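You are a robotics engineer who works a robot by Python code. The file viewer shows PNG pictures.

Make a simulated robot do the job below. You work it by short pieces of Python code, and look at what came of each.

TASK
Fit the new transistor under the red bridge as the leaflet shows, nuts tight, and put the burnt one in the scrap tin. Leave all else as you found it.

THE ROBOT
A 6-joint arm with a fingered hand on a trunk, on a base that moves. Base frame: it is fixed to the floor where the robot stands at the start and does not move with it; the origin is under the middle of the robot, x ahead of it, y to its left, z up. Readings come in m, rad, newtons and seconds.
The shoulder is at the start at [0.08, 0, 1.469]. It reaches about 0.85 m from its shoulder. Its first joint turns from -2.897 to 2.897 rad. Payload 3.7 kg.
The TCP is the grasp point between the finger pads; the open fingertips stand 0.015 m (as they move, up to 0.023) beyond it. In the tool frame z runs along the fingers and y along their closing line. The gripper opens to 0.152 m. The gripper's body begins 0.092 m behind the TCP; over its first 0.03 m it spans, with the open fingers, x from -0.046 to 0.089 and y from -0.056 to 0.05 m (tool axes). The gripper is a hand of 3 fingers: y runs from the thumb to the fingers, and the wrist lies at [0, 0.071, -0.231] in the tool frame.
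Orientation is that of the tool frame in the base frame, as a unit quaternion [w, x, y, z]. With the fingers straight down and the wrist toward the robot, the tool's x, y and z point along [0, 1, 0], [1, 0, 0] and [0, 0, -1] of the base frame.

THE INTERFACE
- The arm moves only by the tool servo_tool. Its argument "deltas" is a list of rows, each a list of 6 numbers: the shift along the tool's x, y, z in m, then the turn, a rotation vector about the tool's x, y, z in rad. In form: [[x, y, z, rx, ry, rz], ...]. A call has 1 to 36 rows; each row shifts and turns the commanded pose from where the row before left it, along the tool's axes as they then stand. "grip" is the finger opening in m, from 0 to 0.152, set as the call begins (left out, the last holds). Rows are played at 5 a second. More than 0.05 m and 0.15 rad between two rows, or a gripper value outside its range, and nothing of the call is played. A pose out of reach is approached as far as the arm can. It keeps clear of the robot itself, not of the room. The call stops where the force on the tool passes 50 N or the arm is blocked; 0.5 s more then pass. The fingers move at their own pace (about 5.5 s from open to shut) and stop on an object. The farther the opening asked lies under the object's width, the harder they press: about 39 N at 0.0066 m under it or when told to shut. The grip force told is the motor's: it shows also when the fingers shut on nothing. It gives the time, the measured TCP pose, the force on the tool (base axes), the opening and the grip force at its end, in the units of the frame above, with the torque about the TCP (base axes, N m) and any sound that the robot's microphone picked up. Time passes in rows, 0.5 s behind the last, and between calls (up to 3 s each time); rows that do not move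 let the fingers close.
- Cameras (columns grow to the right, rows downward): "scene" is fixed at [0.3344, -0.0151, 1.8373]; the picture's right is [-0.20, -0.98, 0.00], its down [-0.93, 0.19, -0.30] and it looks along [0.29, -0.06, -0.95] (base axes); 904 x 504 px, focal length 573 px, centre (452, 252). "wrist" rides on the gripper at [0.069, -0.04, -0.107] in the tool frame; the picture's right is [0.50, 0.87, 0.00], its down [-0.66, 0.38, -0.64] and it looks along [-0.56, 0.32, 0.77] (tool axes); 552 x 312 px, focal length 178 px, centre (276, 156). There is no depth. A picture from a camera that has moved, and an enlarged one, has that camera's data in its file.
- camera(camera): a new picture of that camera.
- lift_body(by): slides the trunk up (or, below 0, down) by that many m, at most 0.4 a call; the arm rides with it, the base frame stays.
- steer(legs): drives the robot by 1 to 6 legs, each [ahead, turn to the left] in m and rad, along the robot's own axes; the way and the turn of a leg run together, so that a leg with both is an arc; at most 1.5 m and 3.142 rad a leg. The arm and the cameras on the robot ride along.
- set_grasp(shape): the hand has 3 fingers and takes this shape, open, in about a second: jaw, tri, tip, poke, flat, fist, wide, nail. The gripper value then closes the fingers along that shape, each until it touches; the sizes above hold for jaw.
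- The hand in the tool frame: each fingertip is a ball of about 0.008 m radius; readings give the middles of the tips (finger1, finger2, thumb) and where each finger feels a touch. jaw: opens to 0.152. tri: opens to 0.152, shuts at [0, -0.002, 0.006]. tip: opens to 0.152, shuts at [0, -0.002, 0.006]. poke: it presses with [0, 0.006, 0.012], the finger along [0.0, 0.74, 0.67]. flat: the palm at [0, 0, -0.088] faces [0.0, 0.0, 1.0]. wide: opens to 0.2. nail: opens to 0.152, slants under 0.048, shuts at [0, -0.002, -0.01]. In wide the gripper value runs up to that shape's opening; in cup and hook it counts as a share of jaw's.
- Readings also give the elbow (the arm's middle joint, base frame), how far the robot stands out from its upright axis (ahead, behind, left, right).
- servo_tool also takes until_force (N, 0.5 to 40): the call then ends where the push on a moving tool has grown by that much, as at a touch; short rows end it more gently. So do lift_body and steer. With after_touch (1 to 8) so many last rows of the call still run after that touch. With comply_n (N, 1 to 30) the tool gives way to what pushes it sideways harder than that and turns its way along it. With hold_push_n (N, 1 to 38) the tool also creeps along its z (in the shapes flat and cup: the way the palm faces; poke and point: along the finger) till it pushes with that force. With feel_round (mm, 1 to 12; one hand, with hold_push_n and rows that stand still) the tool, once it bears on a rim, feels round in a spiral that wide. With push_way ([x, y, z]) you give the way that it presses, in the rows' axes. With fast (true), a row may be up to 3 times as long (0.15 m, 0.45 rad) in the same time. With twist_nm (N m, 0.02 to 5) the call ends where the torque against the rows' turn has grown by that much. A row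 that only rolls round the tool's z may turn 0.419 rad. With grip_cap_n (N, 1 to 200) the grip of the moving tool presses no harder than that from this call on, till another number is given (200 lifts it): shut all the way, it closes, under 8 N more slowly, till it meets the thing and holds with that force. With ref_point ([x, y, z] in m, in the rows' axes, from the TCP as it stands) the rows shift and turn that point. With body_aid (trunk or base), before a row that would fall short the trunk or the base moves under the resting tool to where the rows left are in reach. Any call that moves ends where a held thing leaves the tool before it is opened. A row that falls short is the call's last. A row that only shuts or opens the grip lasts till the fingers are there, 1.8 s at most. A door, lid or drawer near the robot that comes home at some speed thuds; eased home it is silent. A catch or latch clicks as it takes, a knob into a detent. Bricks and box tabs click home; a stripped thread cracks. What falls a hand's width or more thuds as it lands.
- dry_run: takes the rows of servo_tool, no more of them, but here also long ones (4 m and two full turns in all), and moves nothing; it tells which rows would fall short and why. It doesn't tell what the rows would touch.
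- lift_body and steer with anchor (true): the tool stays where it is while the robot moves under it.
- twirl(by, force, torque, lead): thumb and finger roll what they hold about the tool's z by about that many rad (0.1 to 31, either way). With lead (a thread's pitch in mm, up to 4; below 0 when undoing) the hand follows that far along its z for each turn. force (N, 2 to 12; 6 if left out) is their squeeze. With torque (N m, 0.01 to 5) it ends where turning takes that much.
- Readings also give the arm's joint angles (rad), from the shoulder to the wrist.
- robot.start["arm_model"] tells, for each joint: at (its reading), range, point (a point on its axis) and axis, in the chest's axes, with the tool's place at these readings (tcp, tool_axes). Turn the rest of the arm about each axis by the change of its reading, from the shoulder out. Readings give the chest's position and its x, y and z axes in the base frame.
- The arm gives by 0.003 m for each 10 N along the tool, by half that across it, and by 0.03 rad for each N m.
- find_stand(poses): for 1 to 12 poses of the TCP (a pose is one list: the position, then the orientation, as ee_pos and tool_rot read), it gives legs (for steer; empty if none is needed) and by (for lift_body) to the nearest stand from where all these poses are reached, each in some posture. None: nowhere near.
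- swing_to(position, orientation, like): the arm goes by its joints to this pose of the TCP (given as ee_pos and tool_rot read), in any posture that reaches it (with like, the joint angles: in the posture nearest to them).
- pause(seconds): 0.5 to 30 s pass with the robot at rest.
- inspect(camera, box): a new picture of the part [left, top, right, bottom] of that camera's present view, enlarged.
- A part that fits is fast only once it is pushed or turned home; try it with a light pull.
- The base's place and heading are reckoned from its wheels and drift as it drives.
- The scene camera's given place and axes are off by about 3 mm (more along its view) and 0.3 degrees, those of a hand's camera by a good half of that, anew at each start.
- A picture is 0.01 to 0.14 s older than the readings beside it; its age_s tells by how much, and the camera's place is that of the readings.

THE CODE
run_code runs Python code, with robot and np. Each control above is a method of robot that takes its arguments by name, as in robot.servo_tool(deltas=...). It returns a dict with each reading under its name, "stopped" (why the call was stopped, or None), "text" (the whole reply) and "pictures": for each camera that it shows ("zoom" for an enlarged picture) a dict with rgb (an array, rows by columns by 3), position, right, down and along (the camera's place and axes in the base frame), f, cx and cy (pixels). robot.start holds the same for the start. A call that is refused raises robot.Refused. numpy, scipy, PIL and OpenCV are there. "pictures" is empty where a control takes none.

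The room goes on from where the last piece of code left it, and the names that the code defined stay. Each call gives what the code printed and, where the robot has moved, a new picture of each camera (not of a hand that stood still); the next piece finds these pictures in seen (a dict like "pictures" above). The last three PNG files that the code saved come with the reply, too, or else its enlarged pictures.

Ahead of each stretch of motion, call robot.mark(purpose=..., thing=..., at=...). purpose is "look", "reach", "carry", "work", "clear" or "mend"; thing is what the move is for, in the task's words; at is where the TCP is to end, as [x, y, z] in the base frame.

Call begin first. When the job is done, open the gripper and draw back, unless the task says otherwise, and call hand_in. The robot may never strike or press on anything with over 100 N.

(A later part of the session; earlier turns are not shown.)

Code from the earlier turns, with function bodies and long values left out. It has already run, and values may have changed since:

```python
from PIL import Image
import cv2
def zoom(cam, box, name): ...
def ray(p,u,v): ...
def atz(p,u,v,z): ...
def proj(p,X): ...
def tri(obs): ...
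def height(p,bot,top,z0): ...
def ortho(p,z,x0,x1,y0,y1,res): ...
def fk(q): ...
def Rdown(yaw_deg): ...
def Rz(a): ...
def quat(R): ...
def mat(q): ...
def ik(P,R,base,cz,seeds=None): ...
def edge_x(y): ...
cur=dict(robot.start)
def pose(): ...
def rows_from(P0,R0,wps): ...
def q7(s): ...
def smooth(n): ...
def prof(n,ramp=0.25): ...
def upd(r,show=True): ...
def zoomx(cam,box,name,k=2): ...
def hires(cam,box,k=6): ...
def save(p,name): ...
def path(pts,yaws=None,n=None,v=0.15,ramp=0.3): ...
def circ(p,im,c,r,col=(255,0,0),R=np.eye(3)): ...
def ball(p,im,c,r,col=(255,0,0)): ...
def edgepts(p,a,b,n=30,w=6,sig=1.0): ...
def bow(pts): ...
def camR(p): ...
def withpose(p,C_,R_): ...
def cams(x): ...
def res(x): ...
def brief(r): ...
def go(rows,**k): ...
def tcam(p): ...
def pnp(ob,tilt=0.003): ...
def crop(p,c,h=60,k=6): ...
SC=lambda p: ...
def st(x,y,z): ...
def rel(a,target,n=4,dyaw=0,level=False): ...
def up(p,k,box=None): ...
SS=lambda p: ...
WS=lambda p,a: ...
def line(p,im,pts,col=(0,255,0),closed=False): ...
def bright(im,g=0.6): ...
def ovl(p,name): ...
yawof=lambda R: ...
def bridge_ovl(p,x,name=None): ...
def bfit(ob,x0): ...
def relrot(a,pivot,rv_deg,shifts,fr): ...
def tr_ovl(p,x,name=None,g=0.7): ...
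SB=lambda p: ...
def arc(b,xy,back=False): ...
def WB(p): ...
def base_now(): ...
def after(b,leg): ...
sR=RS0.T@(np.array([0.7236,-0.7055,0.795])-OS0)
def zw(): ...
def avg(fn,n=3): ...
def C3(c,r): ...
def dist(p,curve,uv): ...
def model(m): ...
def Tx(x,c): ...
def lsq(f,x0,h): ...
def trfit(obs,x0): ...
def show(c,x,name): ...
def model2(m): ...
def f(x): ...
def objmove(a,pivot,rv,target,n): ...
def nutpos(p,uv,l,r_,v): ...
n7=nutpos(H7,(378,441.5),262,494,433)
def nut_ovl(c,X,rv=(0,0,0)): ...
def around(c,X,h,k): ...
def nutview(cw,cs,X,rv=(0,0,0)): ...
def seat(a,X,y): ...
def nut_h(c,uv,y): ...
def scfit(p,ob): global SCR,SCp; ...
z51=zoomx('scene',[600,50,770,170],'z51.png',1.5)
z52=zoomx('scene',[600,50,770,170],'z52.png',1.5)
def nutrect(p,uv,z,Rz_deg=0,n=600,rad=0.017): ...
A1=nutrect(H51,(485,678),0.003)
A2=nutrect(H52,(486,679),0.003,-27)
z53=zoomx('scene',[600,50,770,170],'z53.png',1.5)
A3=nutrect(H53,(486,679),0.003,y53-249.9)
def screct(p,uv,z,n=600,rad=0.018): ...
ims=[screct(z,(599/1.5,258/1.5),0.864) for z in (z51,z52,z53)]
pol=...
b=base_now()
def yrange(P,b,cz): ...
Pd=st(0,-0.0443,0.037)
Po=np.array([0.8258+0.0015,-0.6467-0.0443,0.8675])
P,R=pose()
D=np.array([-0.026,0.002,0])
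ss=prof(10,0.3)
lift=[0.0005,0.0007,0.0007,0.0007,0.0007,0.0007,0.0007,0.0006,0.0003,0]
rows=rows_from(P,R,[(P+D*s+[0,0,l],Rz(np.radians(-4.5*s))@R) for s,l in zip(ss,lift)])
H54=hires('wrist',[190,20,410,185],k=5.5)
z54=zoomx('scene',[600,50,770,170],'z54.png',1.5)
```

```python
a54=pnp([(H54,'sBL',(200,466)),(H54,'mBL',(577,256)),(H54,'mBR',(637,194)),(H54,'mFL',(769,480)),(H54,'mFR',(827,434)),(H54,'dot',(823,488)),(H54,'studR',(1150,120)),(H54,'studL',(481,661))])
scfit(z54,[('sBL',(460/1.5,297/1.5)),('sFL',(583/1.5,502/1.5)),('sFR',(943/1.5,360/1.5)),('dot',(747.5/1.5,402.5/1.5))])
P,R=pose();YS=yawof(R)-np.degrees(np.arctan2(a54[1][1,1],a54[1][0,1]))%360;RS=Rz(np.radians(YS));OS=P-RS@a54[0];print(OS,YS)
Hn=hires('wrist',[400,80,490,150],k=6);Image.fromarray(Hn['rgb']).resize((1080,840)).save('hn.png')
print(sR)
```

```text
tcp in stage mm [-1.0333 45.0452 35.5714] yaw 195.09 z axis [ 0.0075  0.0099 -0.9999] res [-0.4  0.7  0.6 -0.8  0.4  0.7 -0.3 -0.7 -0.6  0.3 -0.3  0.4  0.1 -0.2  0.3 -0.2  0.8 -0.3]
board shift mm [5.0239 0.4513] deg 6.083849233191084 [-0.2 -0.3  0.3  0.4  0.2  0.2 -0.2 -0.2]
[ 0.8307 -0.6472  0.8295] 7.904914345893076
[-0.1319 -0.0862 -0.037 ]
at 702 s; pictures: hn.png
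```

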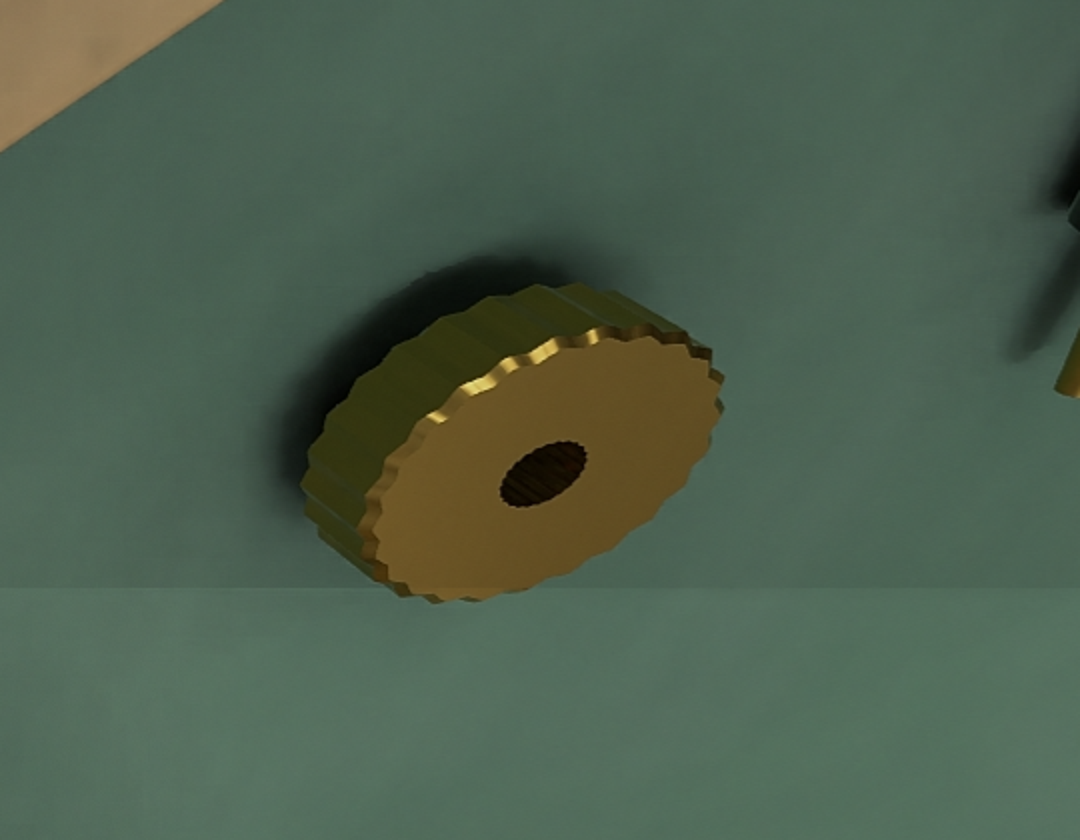

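```python
c1=WS(Hn,a54);c2=SS(z51)
o1,d1=ray(c1,543/2,473/2);o2,d2=ray(c2,1079/1.5,676/1.5)
t=np.linalg.lstsq(np.c_[d1,-d2],o2-o1,rcond=None)[0];Xa,Xb=o1+t[0]*d1,o2+t[1]*d2;print(Xa,Xb,st(*Xa),st(*Xb))
NR=st(*((Xa+Xb)/2));print(NR)
```

```text
[-0.1431 -0.0727 -0.037 ] [-0.1431 -0.0727 -0.037 ] [ 0.699  -0.7389  0.7925] [ 0.699  -0.7389  0.7925]
[ 0.699  -0.7389  0.7925]
at 702 s; pictures: none, as the robot has not moved
```

```python
Pc=np.array([0.8200,-0.6036,0.8659]);Rc=Rdown(203)
robot.mark(purpose='clear',thing='left nut',at=[0.8235,-0.603,0.866])
P1=np.array([0.8235,-0.6032,0.8662])
r=go(rows_from(Pc,Rc,[((Pc+P1)/2,Rc),(P1,Rc),(P1+[0,0,0.0003],Rc)]),grip=0.038)
tgt=np.array([0.698,-0.738,0.817])
robot.mark(purpose='reach',thing='right nut',at=[0.698,-0.738,0.796])
P,R=pose()
rows=path([P+[0,0,0.05],P+[0,0,0.06],[0.70,-0.735,0.92],tgt+[0,0,0.06],tgt],212,v=0.16)
d=robot.dry_run(deltas=rows);print(d['text'][-300:])
r=go(rows)
H55=hires('wrist',[190,60,370,190],k=6);Image.fromarray(H55['rgb']).save('h55.png')
```

```text
t 702.9 stop None pos [0.824, -0.6031, 0.8653] yaw 202.4 F [-0.1, 0.0, -1.2] T [0.02, 0.01, 0.01] w 0.0389 ff 0.1 
 tips [[0.0235, 0.0132, 0.0063], [-0.0227, 0.0134, 0.006], [0.0002, -0.0272, 0.0062]] q [-0.578, 0.592, 0.0, 1.368, 0.41, -1.384, 2.546]
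  > joints allow a turn about the tool's z of: [0.349, -1.571]
every row is in reach
fingertips at the last pose, as now bent (base frame): [[0.7, -0.764, 0.812], [0.674, -0.725, 0.812], [0.721, -0.723, 0.812]]
t 705.8 stop None pos [0.6974, -0.7377, 0.8188] yaw 212.0 F [0.7, 0.4, -1.1] T [-0.02, 0.03, 0.0] w 0.0384 ff 0.0 
 tips [[0.0235, 0.0132, 0.0063], [-0.024, 0.0145, 0.0053], [-0.0002, -0.0282, 0.0066]] q [-0.175, 0.415, 0.0, 1.494, 0.644, -1.611, 2.054]
  > joints allow a turn about the tool's z of: [0.873, -0.698]
at 706 s; pictures: scene, wrist, h55.png
```

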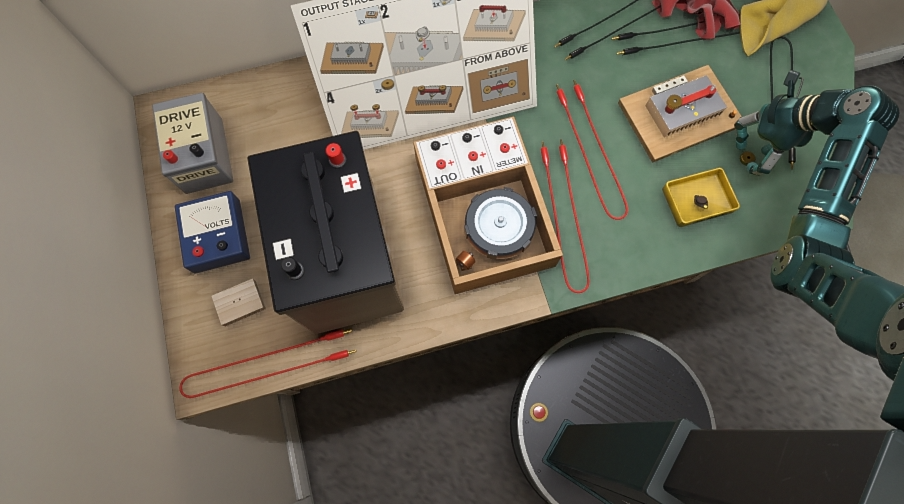

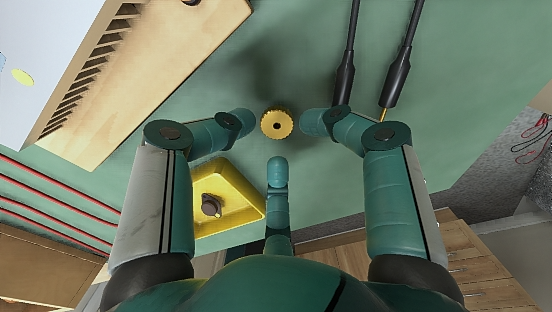

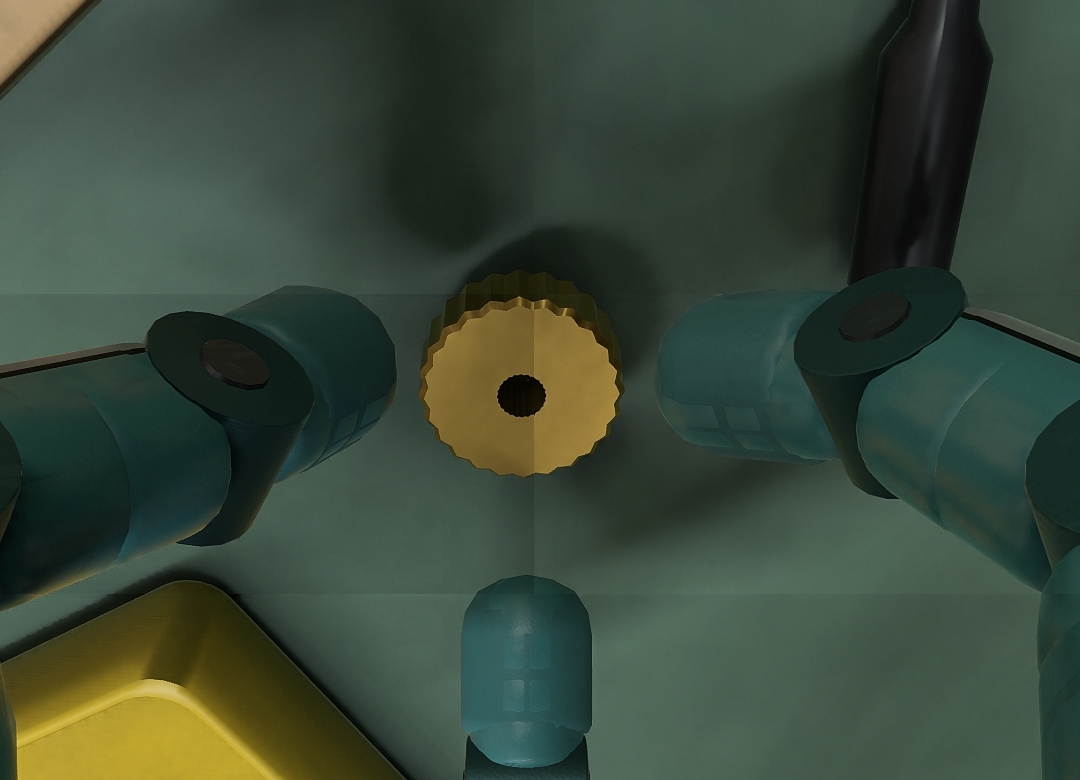

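```python
n55=nutpos(H55,(521.5,395.5),418.5,624.5,393);print(n55,n7)
s55=zoomx('scene',[645,75,735,140],'s55.png',1.5)
```

```text
[ 0.0014 -0.0014  0.0242] [0.0003 0.0001 0.0016]
at 706 s; pictures: s55.png
```

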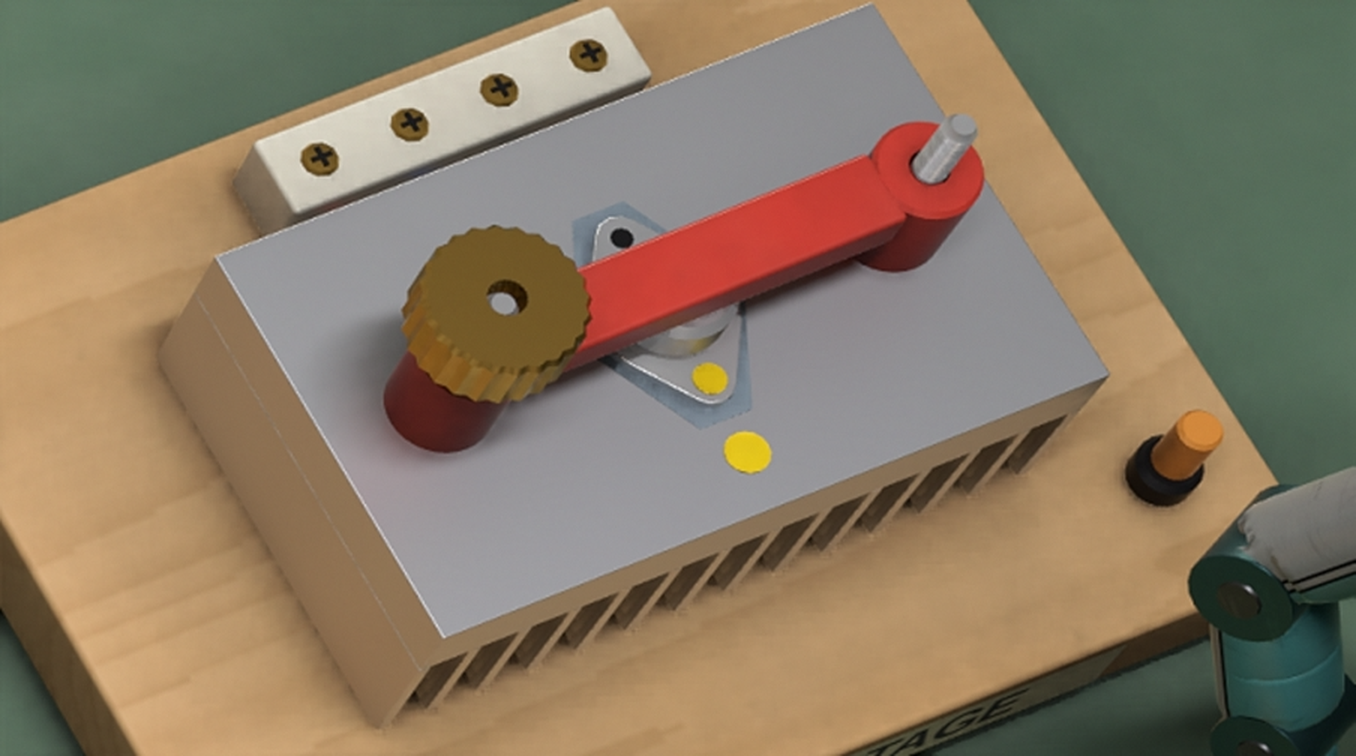

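```python
scfit(s55,[(k,(u/1.5,v/1.5)) for k,(u,v) in [('sBL',(217,257)),('sBR',(873,4)),('sFL',(444,638)),('sFR',(1110,373)),('dot',(748,452.5)),('studR',(961,126)),('studL',(503,303))]])
print(nut_h(SS(s55),(507/1.5,297.5/1.5),0.0443))
d=n55-np.array([0.0002,0.0003,0.0027]);print(d)
rows=[[d[0]*a,d[1]*a,d[2]*b,0,0,0] for a,b in zip([0.5,0.5,0,0,0],[0.18,0.25,0.25,0.2,0.12])]
r=go(rows,until_force=2.5)
r=go([[0]*6],grip=0.0,grip_cap_n=8)
H56=hires('wrist',[190,60,370,190],k=6);Image.fromarray(H56['rgb']).save('h56.png')
```

```text
board shift mm [5.0069 0.5129] deg 6.058542454081648 [-0.3 -0.3 -1.1  0.   0.6 -0.7 -0.5  1.1 -0.6 -0.4  1.8 -0.6 -0.   0.9]
[-0.0101 44.2938 32.9487]
[ 0.0012 -0.0017  0.0215]
t 707.3 stop None pos [0.7011, -0.7388, 0.797] yaw 212.0 F [-0.6, -0.4, -0.4] T [-0.01, 0.01, 0.02] w 0.0384 ff 0.1 
 tips [[0.0235, 0.0132, 0.0063], [-0.024, 0.0145, 0.0053], [-0.0002, -0.0282, 0.0066]] q [-0.176, 0.41, 0.0, 1.419, 0.642, -1.545, 2.007]
  > joints allow a turn about the tool's z of: [0.873, -0.873]
t 708.6 stop None pos [0.7012, -0.7388, 0.7969] yaw 212.0 F [-0.7, 0.3, -0.8] T [0.04, -0.01, 0.03] w 0.0222 ff 8.0 
 tips [[0.0167, 0.0098, 0.0056], [-0.018, 0.0101, 0.0058], [0.0004, -0.0171, 0.0062]] q [-0.176, 0.408, 0.0, 1.419, 0.642, -1.545, 2.007]
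  > mean force: [-0.13, 0.29, 0.04]
  > touch: [[0.0115, 0.0069, 0.0046], [-0.0129, 0.0066, 0.0064], [0.0002, -0.0123, 0.0061]]
  > joints allow a turn about the tool's z of: [0.873, -0.873]
at 709 s; pictures: scene, wrist, h56.png
```

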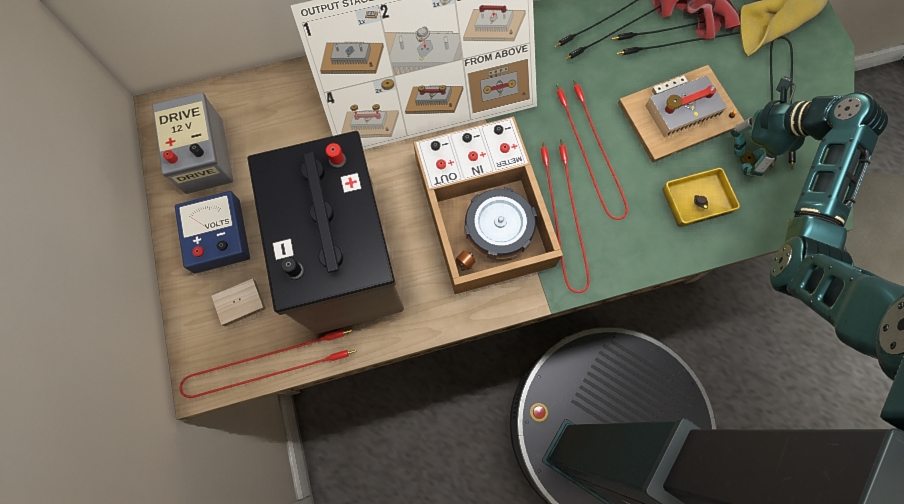

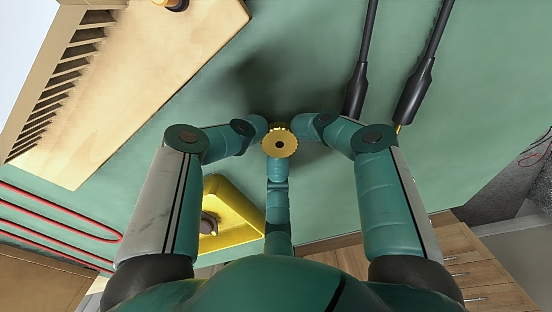

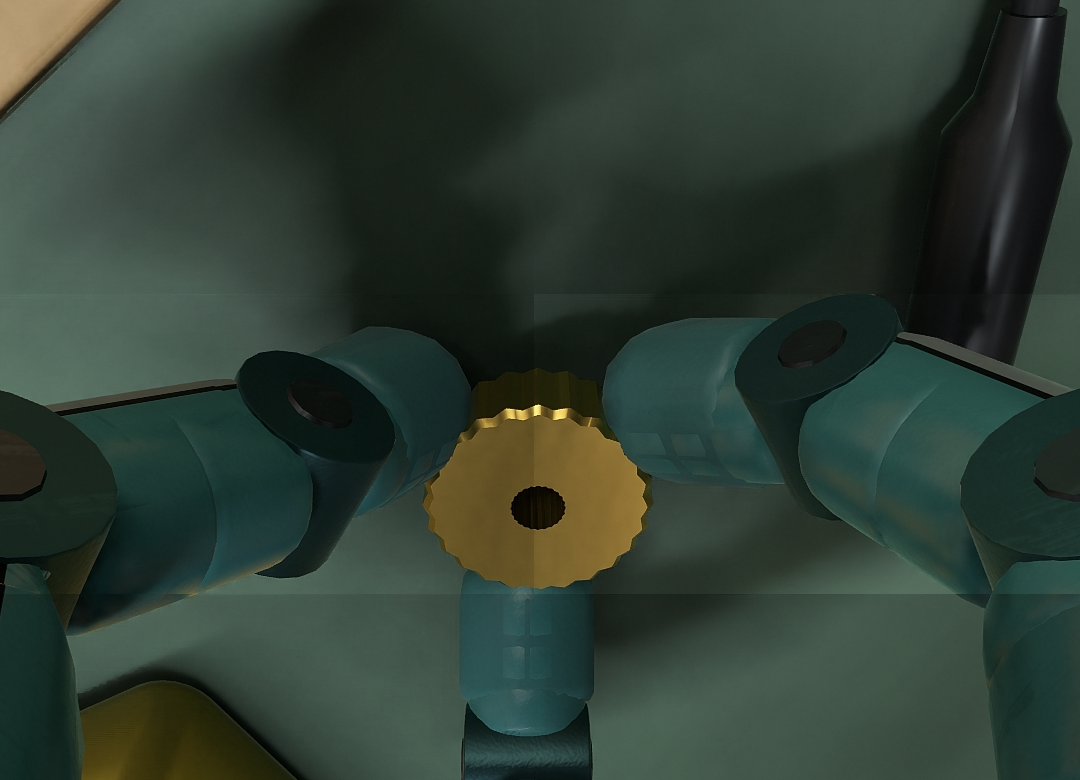

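```python
n56=nutpos(H56,(538,508),423,654,505);print(n56)
OS[2]=0.8306
tgt=st(0,-0.0443,0.055);print(tgt)
b=base_now();cz=cur['chest position'][2]
for z in (0.055,0.038):
    for y in (175,235,240,245,250,255):
        print(z,y,[np.round(q,2) for q in ik(st(0,-0.0443,z),Rdown(y),b,cz,[[-0.4,0.9,0.7,0.6,-1.4,1.8]])])
```

```text
[0.0004 0.0014 0.0011]
[ 0.8368 -0.6911  0.8856]
0.055 175 [array([-0.48,  0.68,  1.28,  0.18, -1.28,  2.89])]
0.055 235 [array([-0.39,  0.88,  0.87,  0.69, -1.6 ,  1.82])]
0.055 240 [array([-0.39,  0.91,  0.81,  0.7 , -1.63,  1.73])]
0.055 245 [array([-0.39,  0.95,  0.73,  0.7 , -1.66,  1.64])]
0.055 250 [array([-0.39,  0.99,  0.65,  0.7 , -1.68,  1.54])]
0.055 255 [array([-0.39,  1.04,  0.53,  0.69, -1.69,  1.44])]
0.038 175 [array([-0.48,  0.67,  1.24,  0.18, -1.23,  2.88])]
0.038 235 [array([-0.39,  0.88,  0.81,  0.69, -1.56,  1.78])]
0.038 240 [array([-0.39,  0.91,  0.74,  0.7 , -1.58,  1.69])]
0.038 245 [array([-0.39,  0.95,  0.65,  0.7 , -1.6 ,  1.59])]
0.038 250 [array([-0.39,  1.  ,  0.55,  0.7 , -1.62,  1.49])]
0.038 255 [array([-0.39,  1.08,  0.37,  0.69, -1.6 ,  1.36])]
at 709 s; pictures: none, as the robot has not moved
```

```python
robot.mark(purpose='carry',thing='right nut',at=[float(v) for v in st(0,-0.0443,0.038)])
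P,R=pose()
rows=path([P+[0,0,0.07],P+[0,0,0.13],tgt+[-0.05,-0.015,0.04],tgt+[0,0,0.03],tgt],250,v=0.15)
d=robot.dry_run(deltas=rows);print(d['text'][-300:])
if 'every row is in reach' in d['text']:
    r=go(rows)
    H57=hires('wrist',[130,20,370,185],k=5.5);Image.fromarray(H57['rgb']).save('h57.png')
    s57=zoomx('scene',[645,65,735,135],'s57.png',1.5)
```

```text
every row is in reach
fingertips at the last pose, as now bent (base frame): [[0.849, -0.706, 0.88], [0.816, -0.694, 0.879], [0.842, -0.675, 0.879]]
t 711.4 stop None pos [0.8374, -0.6898, 0.8853] yaw 249.9 F [1.4, 0.7, -0.5] T [0.03, -0.01, -0.05] w 0.0222 ff 7.4 
 tips [[0.0167, 0.0098, 0.0056], [-0.018, 0.0101, 0.0058], [0.0004, -0.0171, 0.0062]] q [-0.386, 0.988, 0.0, 0.644, 0.702, -1.674, 1.539]
  > touch: [[0.0123, 0.0069, 0.0054], [-0.0134, 0.0065, 0.0063], [-0.0006, -0.012, 0.0063]]
  > joints allow a turn about the tool's z of: [1.396, -0.175]
at 711 s; pictures: scene, wrist, h57.png, s57.png
```

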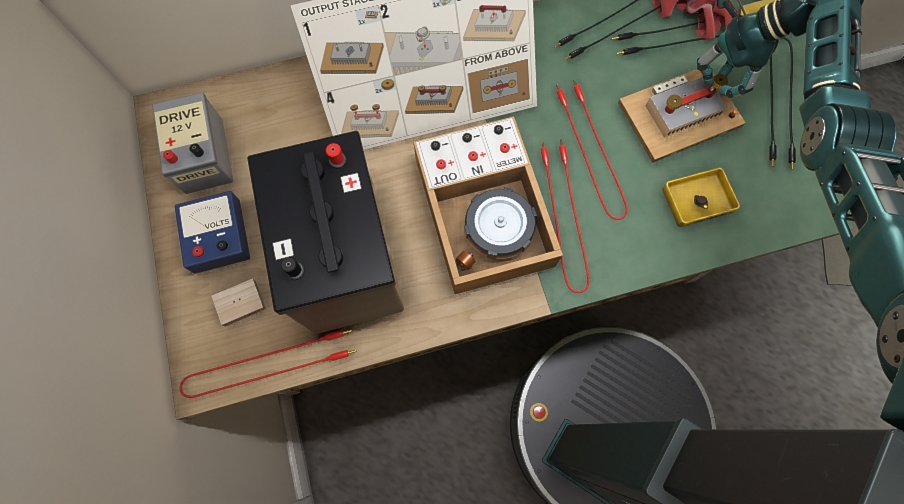

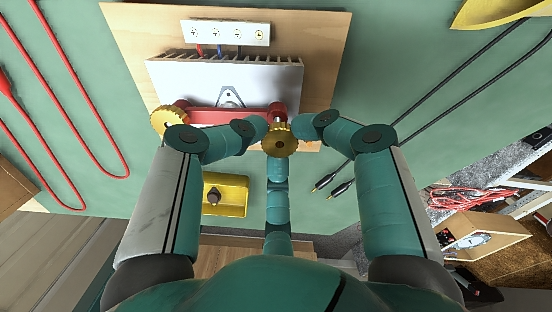

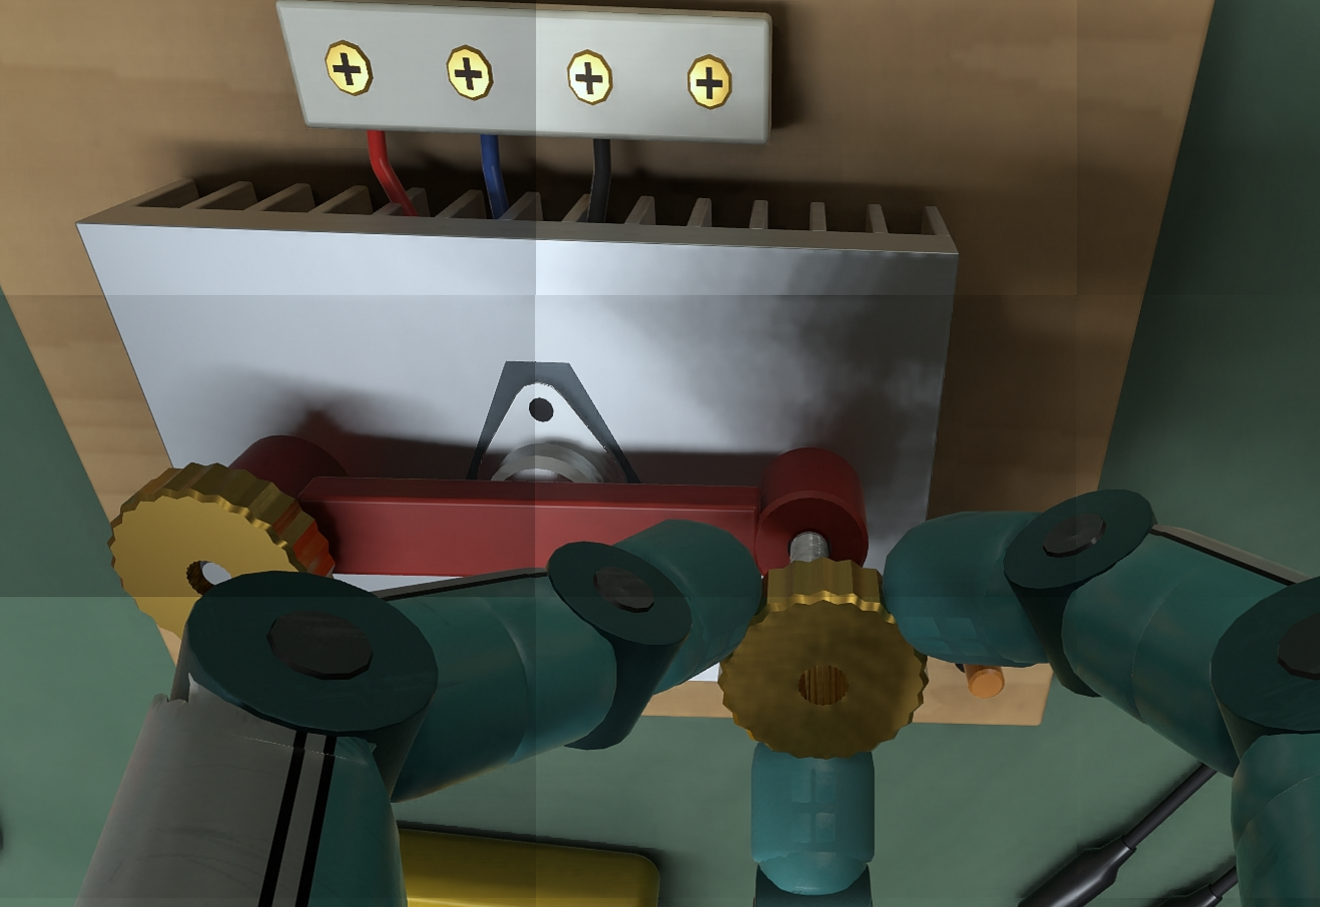

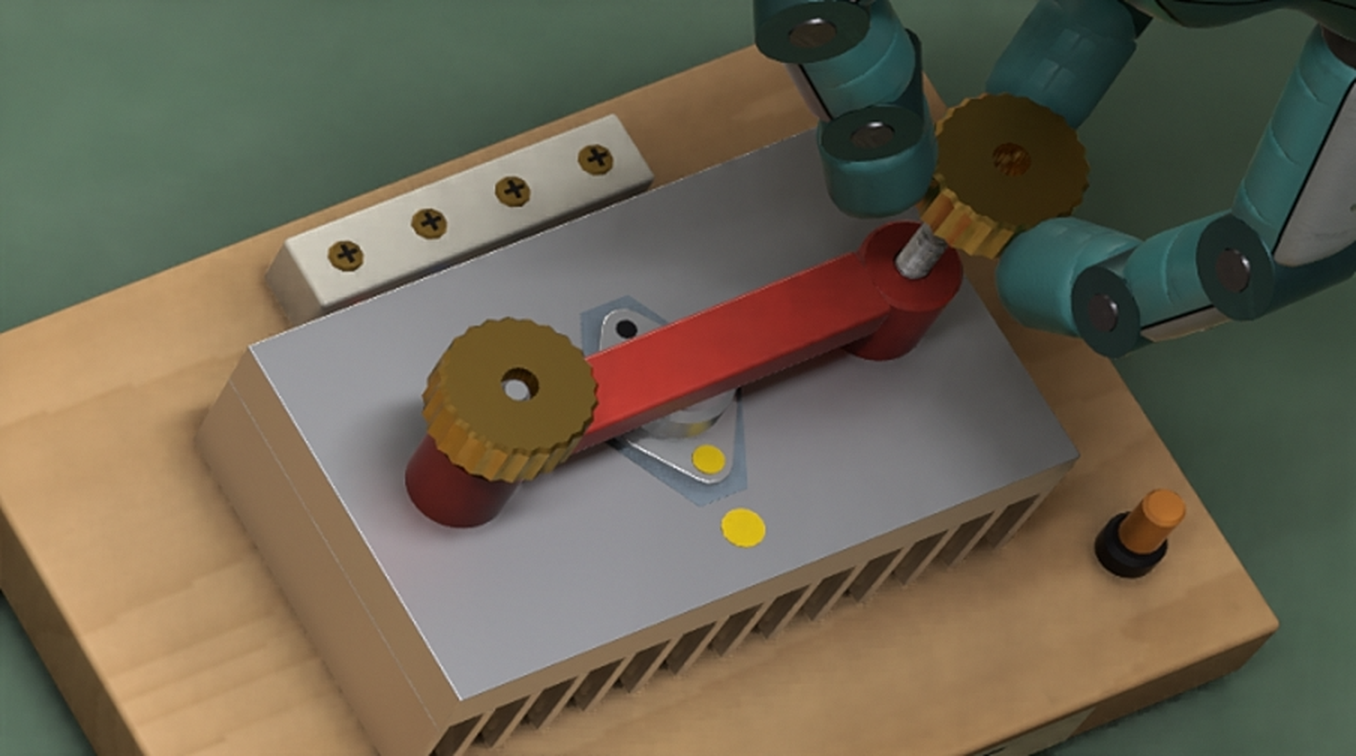

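```python
a57=pnp([(H57,'sBL',(76,223)),(H57,'sBR',(958.5,254)),(H57,'mBL',(506,361.5)),(H57,'mBR',(570,363)),(H57,'studL',(215,574.5)),(H57,'pR',(810,547))])
X57,e=tri([(WS(H57,a57),823,685),(SS(s57),1012/1.5,159.5/1.5)]);print(X57*1e3,np.array(e)*1e3)
n57=nutpos(H57,(823,685),718,929,682);print(n57,(a57[0]+a57[1]@n57)*1e3,'nut in tool',a57[1].T@(X57-a57[0]))
```

```text
tcp in stage mm [ -1.1243 -44.4204  54.2701] yaw 241.89 z axis [ 0.0036  0.0015 -1.    ] res [-1.  -0.4 -0.1 -0.1  0.1  0.3 -0.9  0.8  1.5 -0.7  0.5  0.2  0.7 -0.6]
[ -1.9616 -46.0846  52.5878] [0.2731 0.2731]
[0.0002 0.0015 0.0016] [ -1.6995 -45.8633  52.6568] nut in tool [0.     0.0019 0.0017]
at 711 s; pictures: none, as the robot has not moved
```

```python
X=(X57+a57[0]+a57[1]@n57)/2
r=go(seat(a57,X,-0.0443),until_force=3)
H58=hires('wrist',[130,20,370,185],k=5.5);Image.fromarray(H58['rgb']).save('h58.png')
s58=zoomx('scene',[645,65,735,135],'s58.png',1.5)
```

```text
t 714.6 stop stopped in row 12: the force on the tool changed by as much as was asked; the commanded pose now lies on the row's line, as far along as the tool got pos [0.838, -0.6873, 0.868] yaw 249.7 F [0.7, 0.6, 1.0] T [0.0, -0.02, -0.01] w 0.0222 ff 7.8 
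 tips [[0.0167, 0.0098, 0.0056], [-0.018, 0.0101, 0.0058], [0.0002, -0.0181, 0.0065]] q [-0.389, 1.007, 0.0, 0.538, 0.698, -1.604, 1.489]
  > touch: [[0.0121, 0.0071, 0.005], [-0.0136, 0.0075, 0.0056], [0.0005, -0.0123, 0.0062]]
  > joints allow a turn about the tool's z of: [1.396, 0.0]
  > stopped in row 12: the force on the tool changed by as much as was asked; the commanded pose now lies on the row's line, as far along as the tool got
at 715 s; pictures: scene, wrist, h58.png, s58.png
```

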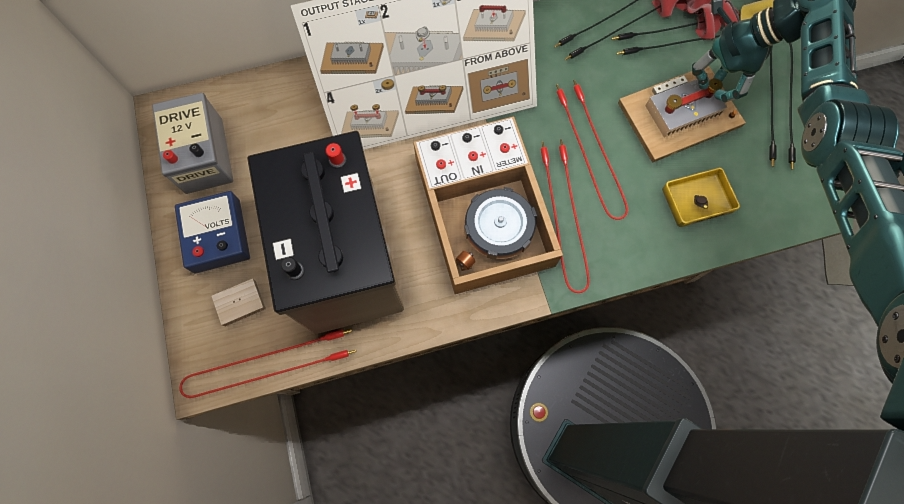

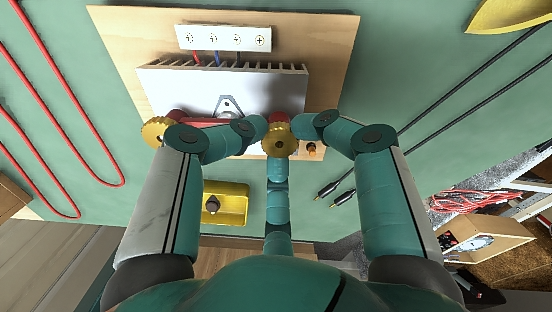

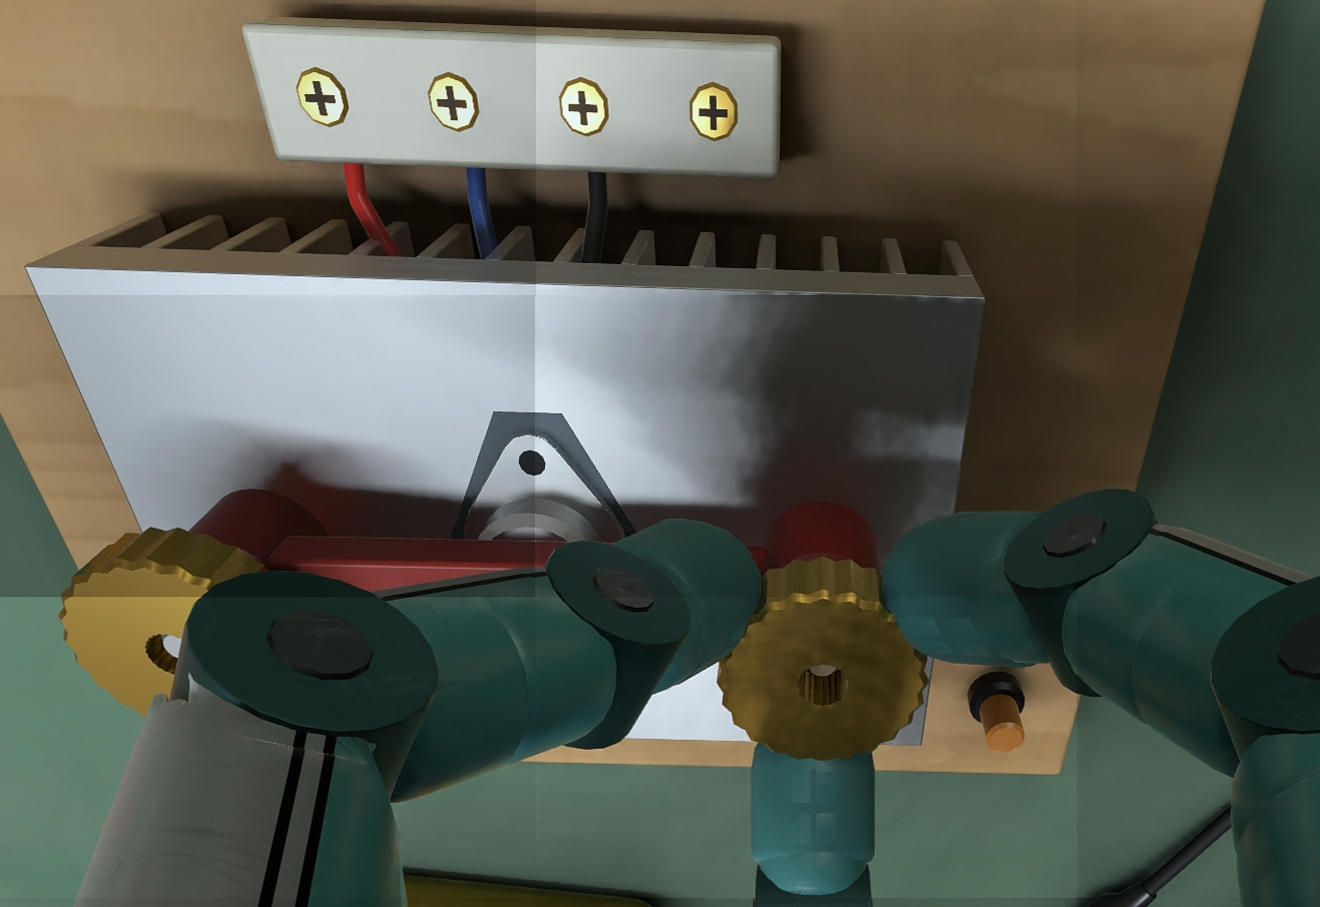

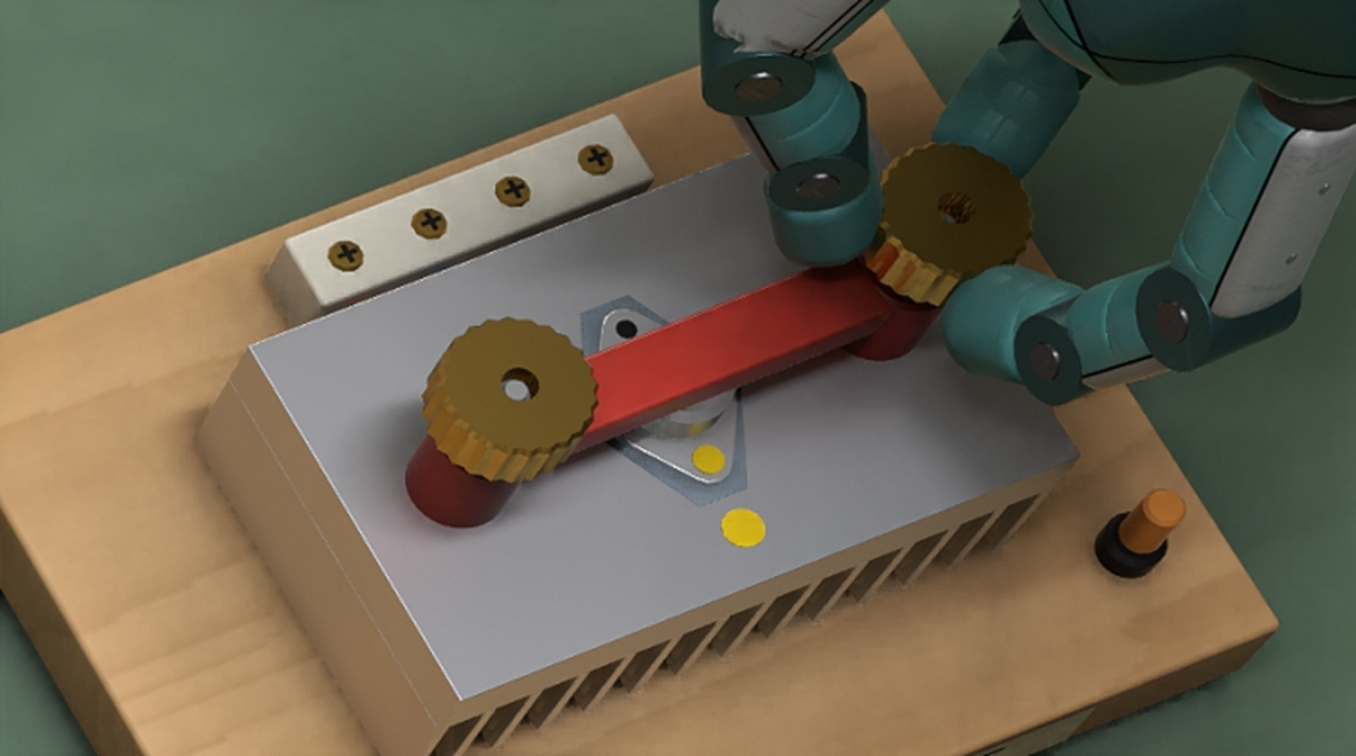

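```python
a58=pnp([(H58,'sBL',(26,267)),(H58,'sBR',(984.5,298)),(H58,'mBL',(493,411)),(H58,'mBR',(562,413.5)),(H58,'sFR',(921,746))])
X58,e=tri([(WS(H58,a58),823,685.5),(SS(s58),956.5/1.5,207/1.5)]);print(X58*1e3,np.array(e)*1e3,nut_h(SS(s58),(956.5/1.5,207/1.5),-0.0443))
nt=a58[1].T@(np.array([0,-0.0443,0.036])-a58[0]);print('stud in tool',nt)
if abs(X58[2]-0.036)<0.0008:
    robot.mark(purpose='work',thing='right nut',at=[float(v) for v in st(0,-0.0443,0.0365)])
    ds=np.diff(np.r_[0,prof(13,0.25)]);print(ds*1.29)
    r=go([[0,0,0.0004*s,0,0,1.29*s] for s in ds],ref_point=[0.0001,0.0016,0.0],twist_nm=0.12)
    H59=hires('wrist',[130,20,370,185],k=5.5);Image.fromarray(H59['rgb']).save('h59.png')
    s59=zoomx('scene',[645,65,735,135],'s59.png',1.5)
```

```text
tcp in stage mm [  0.5643 -42.6584  37.8272] yaw 241.80 z axis [ 0.0036  0.0026 -1.    ] res [-0.7 -0.7 -0.7 -0.1  1.2  1.   0.1  0.5  0.2 -0.8  1.1 -0.6]
[ -0.0536 -44.1998  36.4112] [0.1333 0.1333] [ -0.093  -44.3505  36.4014]
stud in tool [0.0003 0.0017 0.0018]
[0.0203 0.0609 0.1016 0.132  0.132  0.132  0.132  0.132  0.132  0.132  0.1016 0.0609 0.0203]
t 717.4 stop None pos [0.8382, -0.6902, 0.8693] yaw 175.9 F [-0.3, -0.5, 0.6] T [0.01, 0.0, 0.03] w 0.0222 ff 8.0 
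 tips [[0.0167, 0.0098, 0.0056], [-0.018, 0.0101, 0.0058], [0.0002, -0.0181, 0.0065]] q [-0.478, 0.672, 0.0, 1.227, 0.187, -1.222, 2.861]
  > touch: [[0.0114, 0.0072, 0.0047], [-0.0131, 0.0064, 0.0052], [0.0001, -0.0122, 0.006]]
  > joints allow a turn about the tool's z of: [0.0, -1.222]
at 717 s; pictures: scene, wrist, h59.png, s59.png
```

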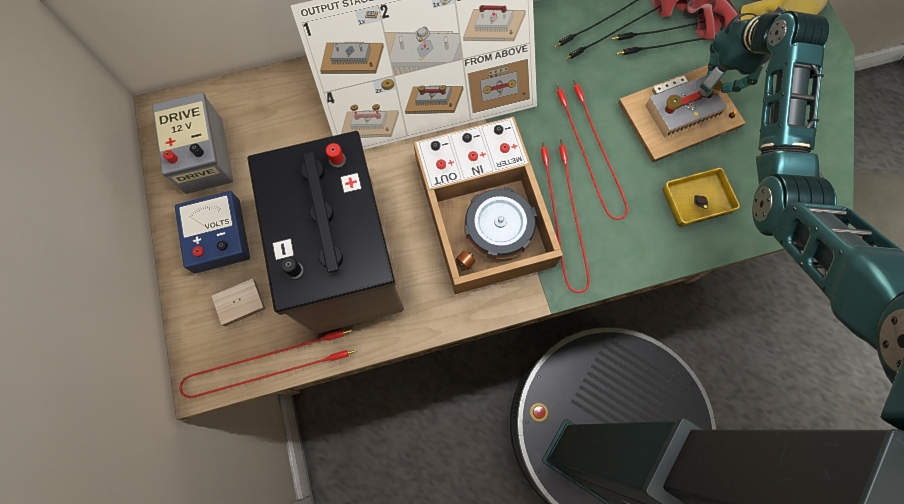

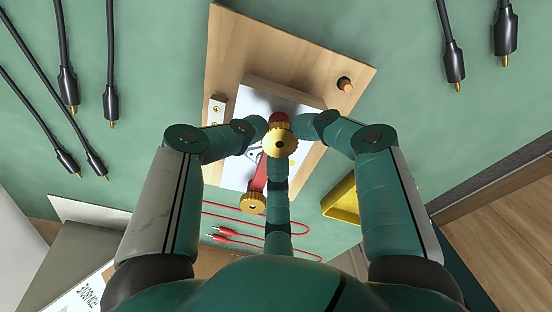

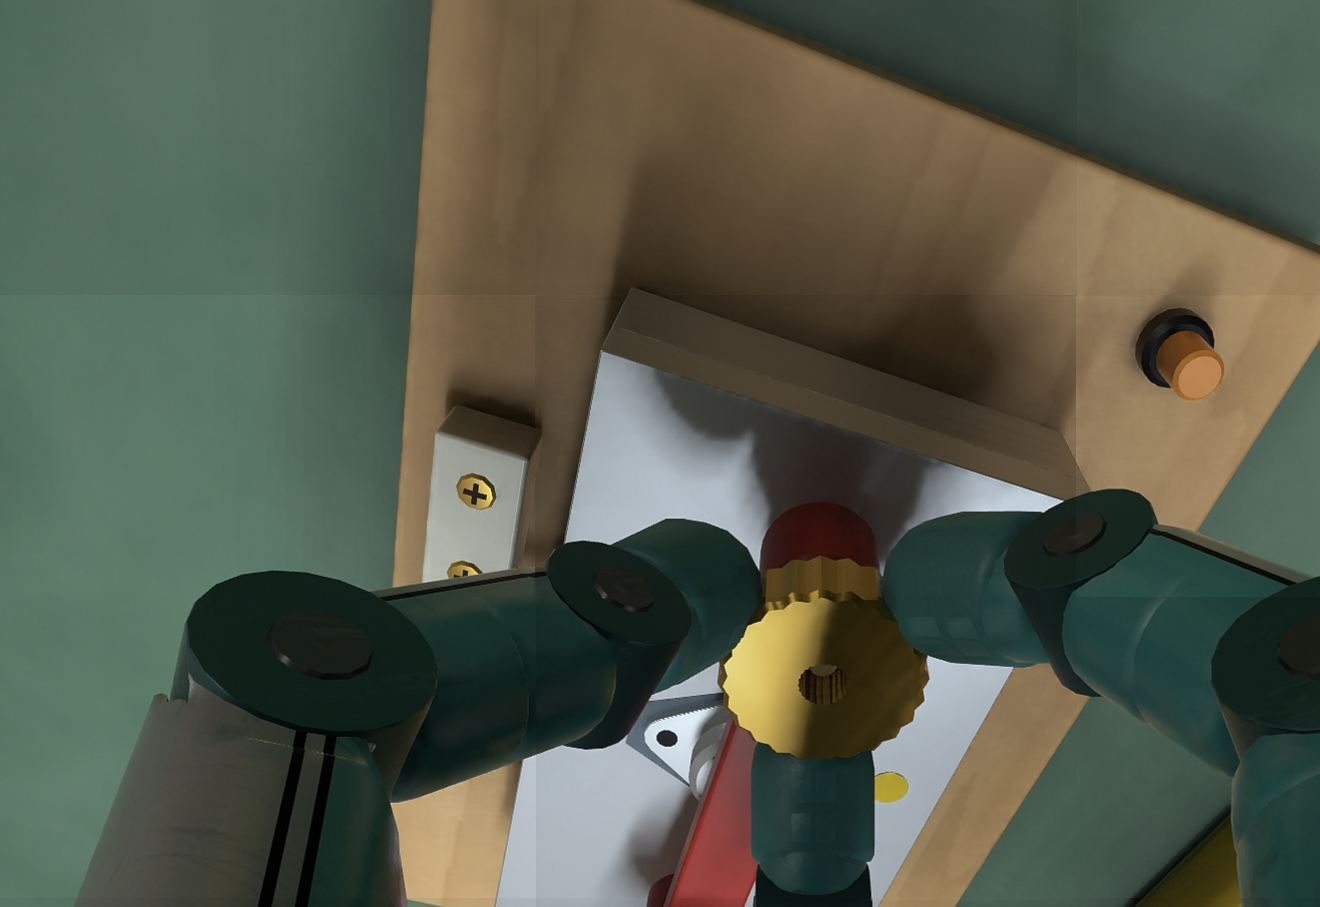

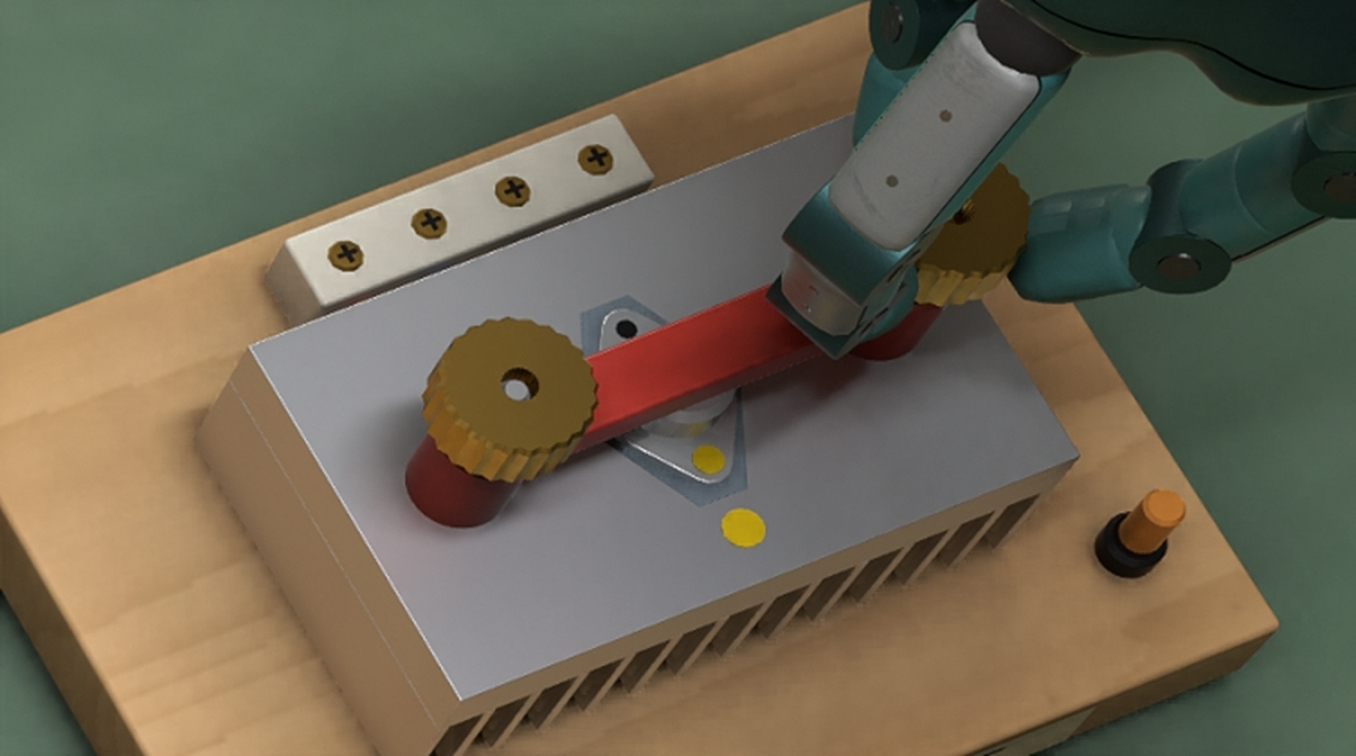

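```python
FW=[0.06,0.14,0.22,0.27,0.28,0.22,0.10]
def q_(r): print('t',r['t'],'stop',r['stopped'],'pos',r['ee_pos'],'yaw %.1f'%yawof(pose()[1]),'F',r['wrist_force'],'T',r['ft_torque'],'w',r['width'],'ff',r['finger_force'],[l for l in r['text'].split('\n') if 'sound' in l.lower() or 'hear' in l.lower()])
def back(sh=(0,0,-0.0001),ang=1.29):
    rows=[[0]*6]+[[0,0,0,0,0,-a*ang/1.29] for a in FW[::-1]];rows[1][:3]=list(sh)
    r=upd(robot.servo_tool(deltas=rows,grip=0.033),False);q_(r);return r
def fwd(dz=0.0002,tw=0.12,cap=8):
    rows=[[0]*6]+[[0,0,0,0,0,a] for a in FW];rows[1][2]=dz/2;rows[2][2]=dz/2
    r=upd(robot.servo_tool(deltas=rows,grip=0.0,grip_cap_n=cap,twist_nm=tw),False);q_(r);return r
r=back((0,0.0011,0))
H60=hires('wrist',[130,20,370,185],k=5.5);Image.fromarray(H60['rgb']).save('h60.png')
s60=zoomx('scene',[645,65,735,135],'s60.png',1.5)
```

```text
t 720.3 stop None pos [0.8372, -0.6885, 0.8676] yaw 249.7 F [-0.3, 0.3, 0.1] T [-0.01, 0.0, 0.04] w 0.0315 ff 0.0 []
at 720 s; pictures: scene, wrist, h60.png, s60.png
```

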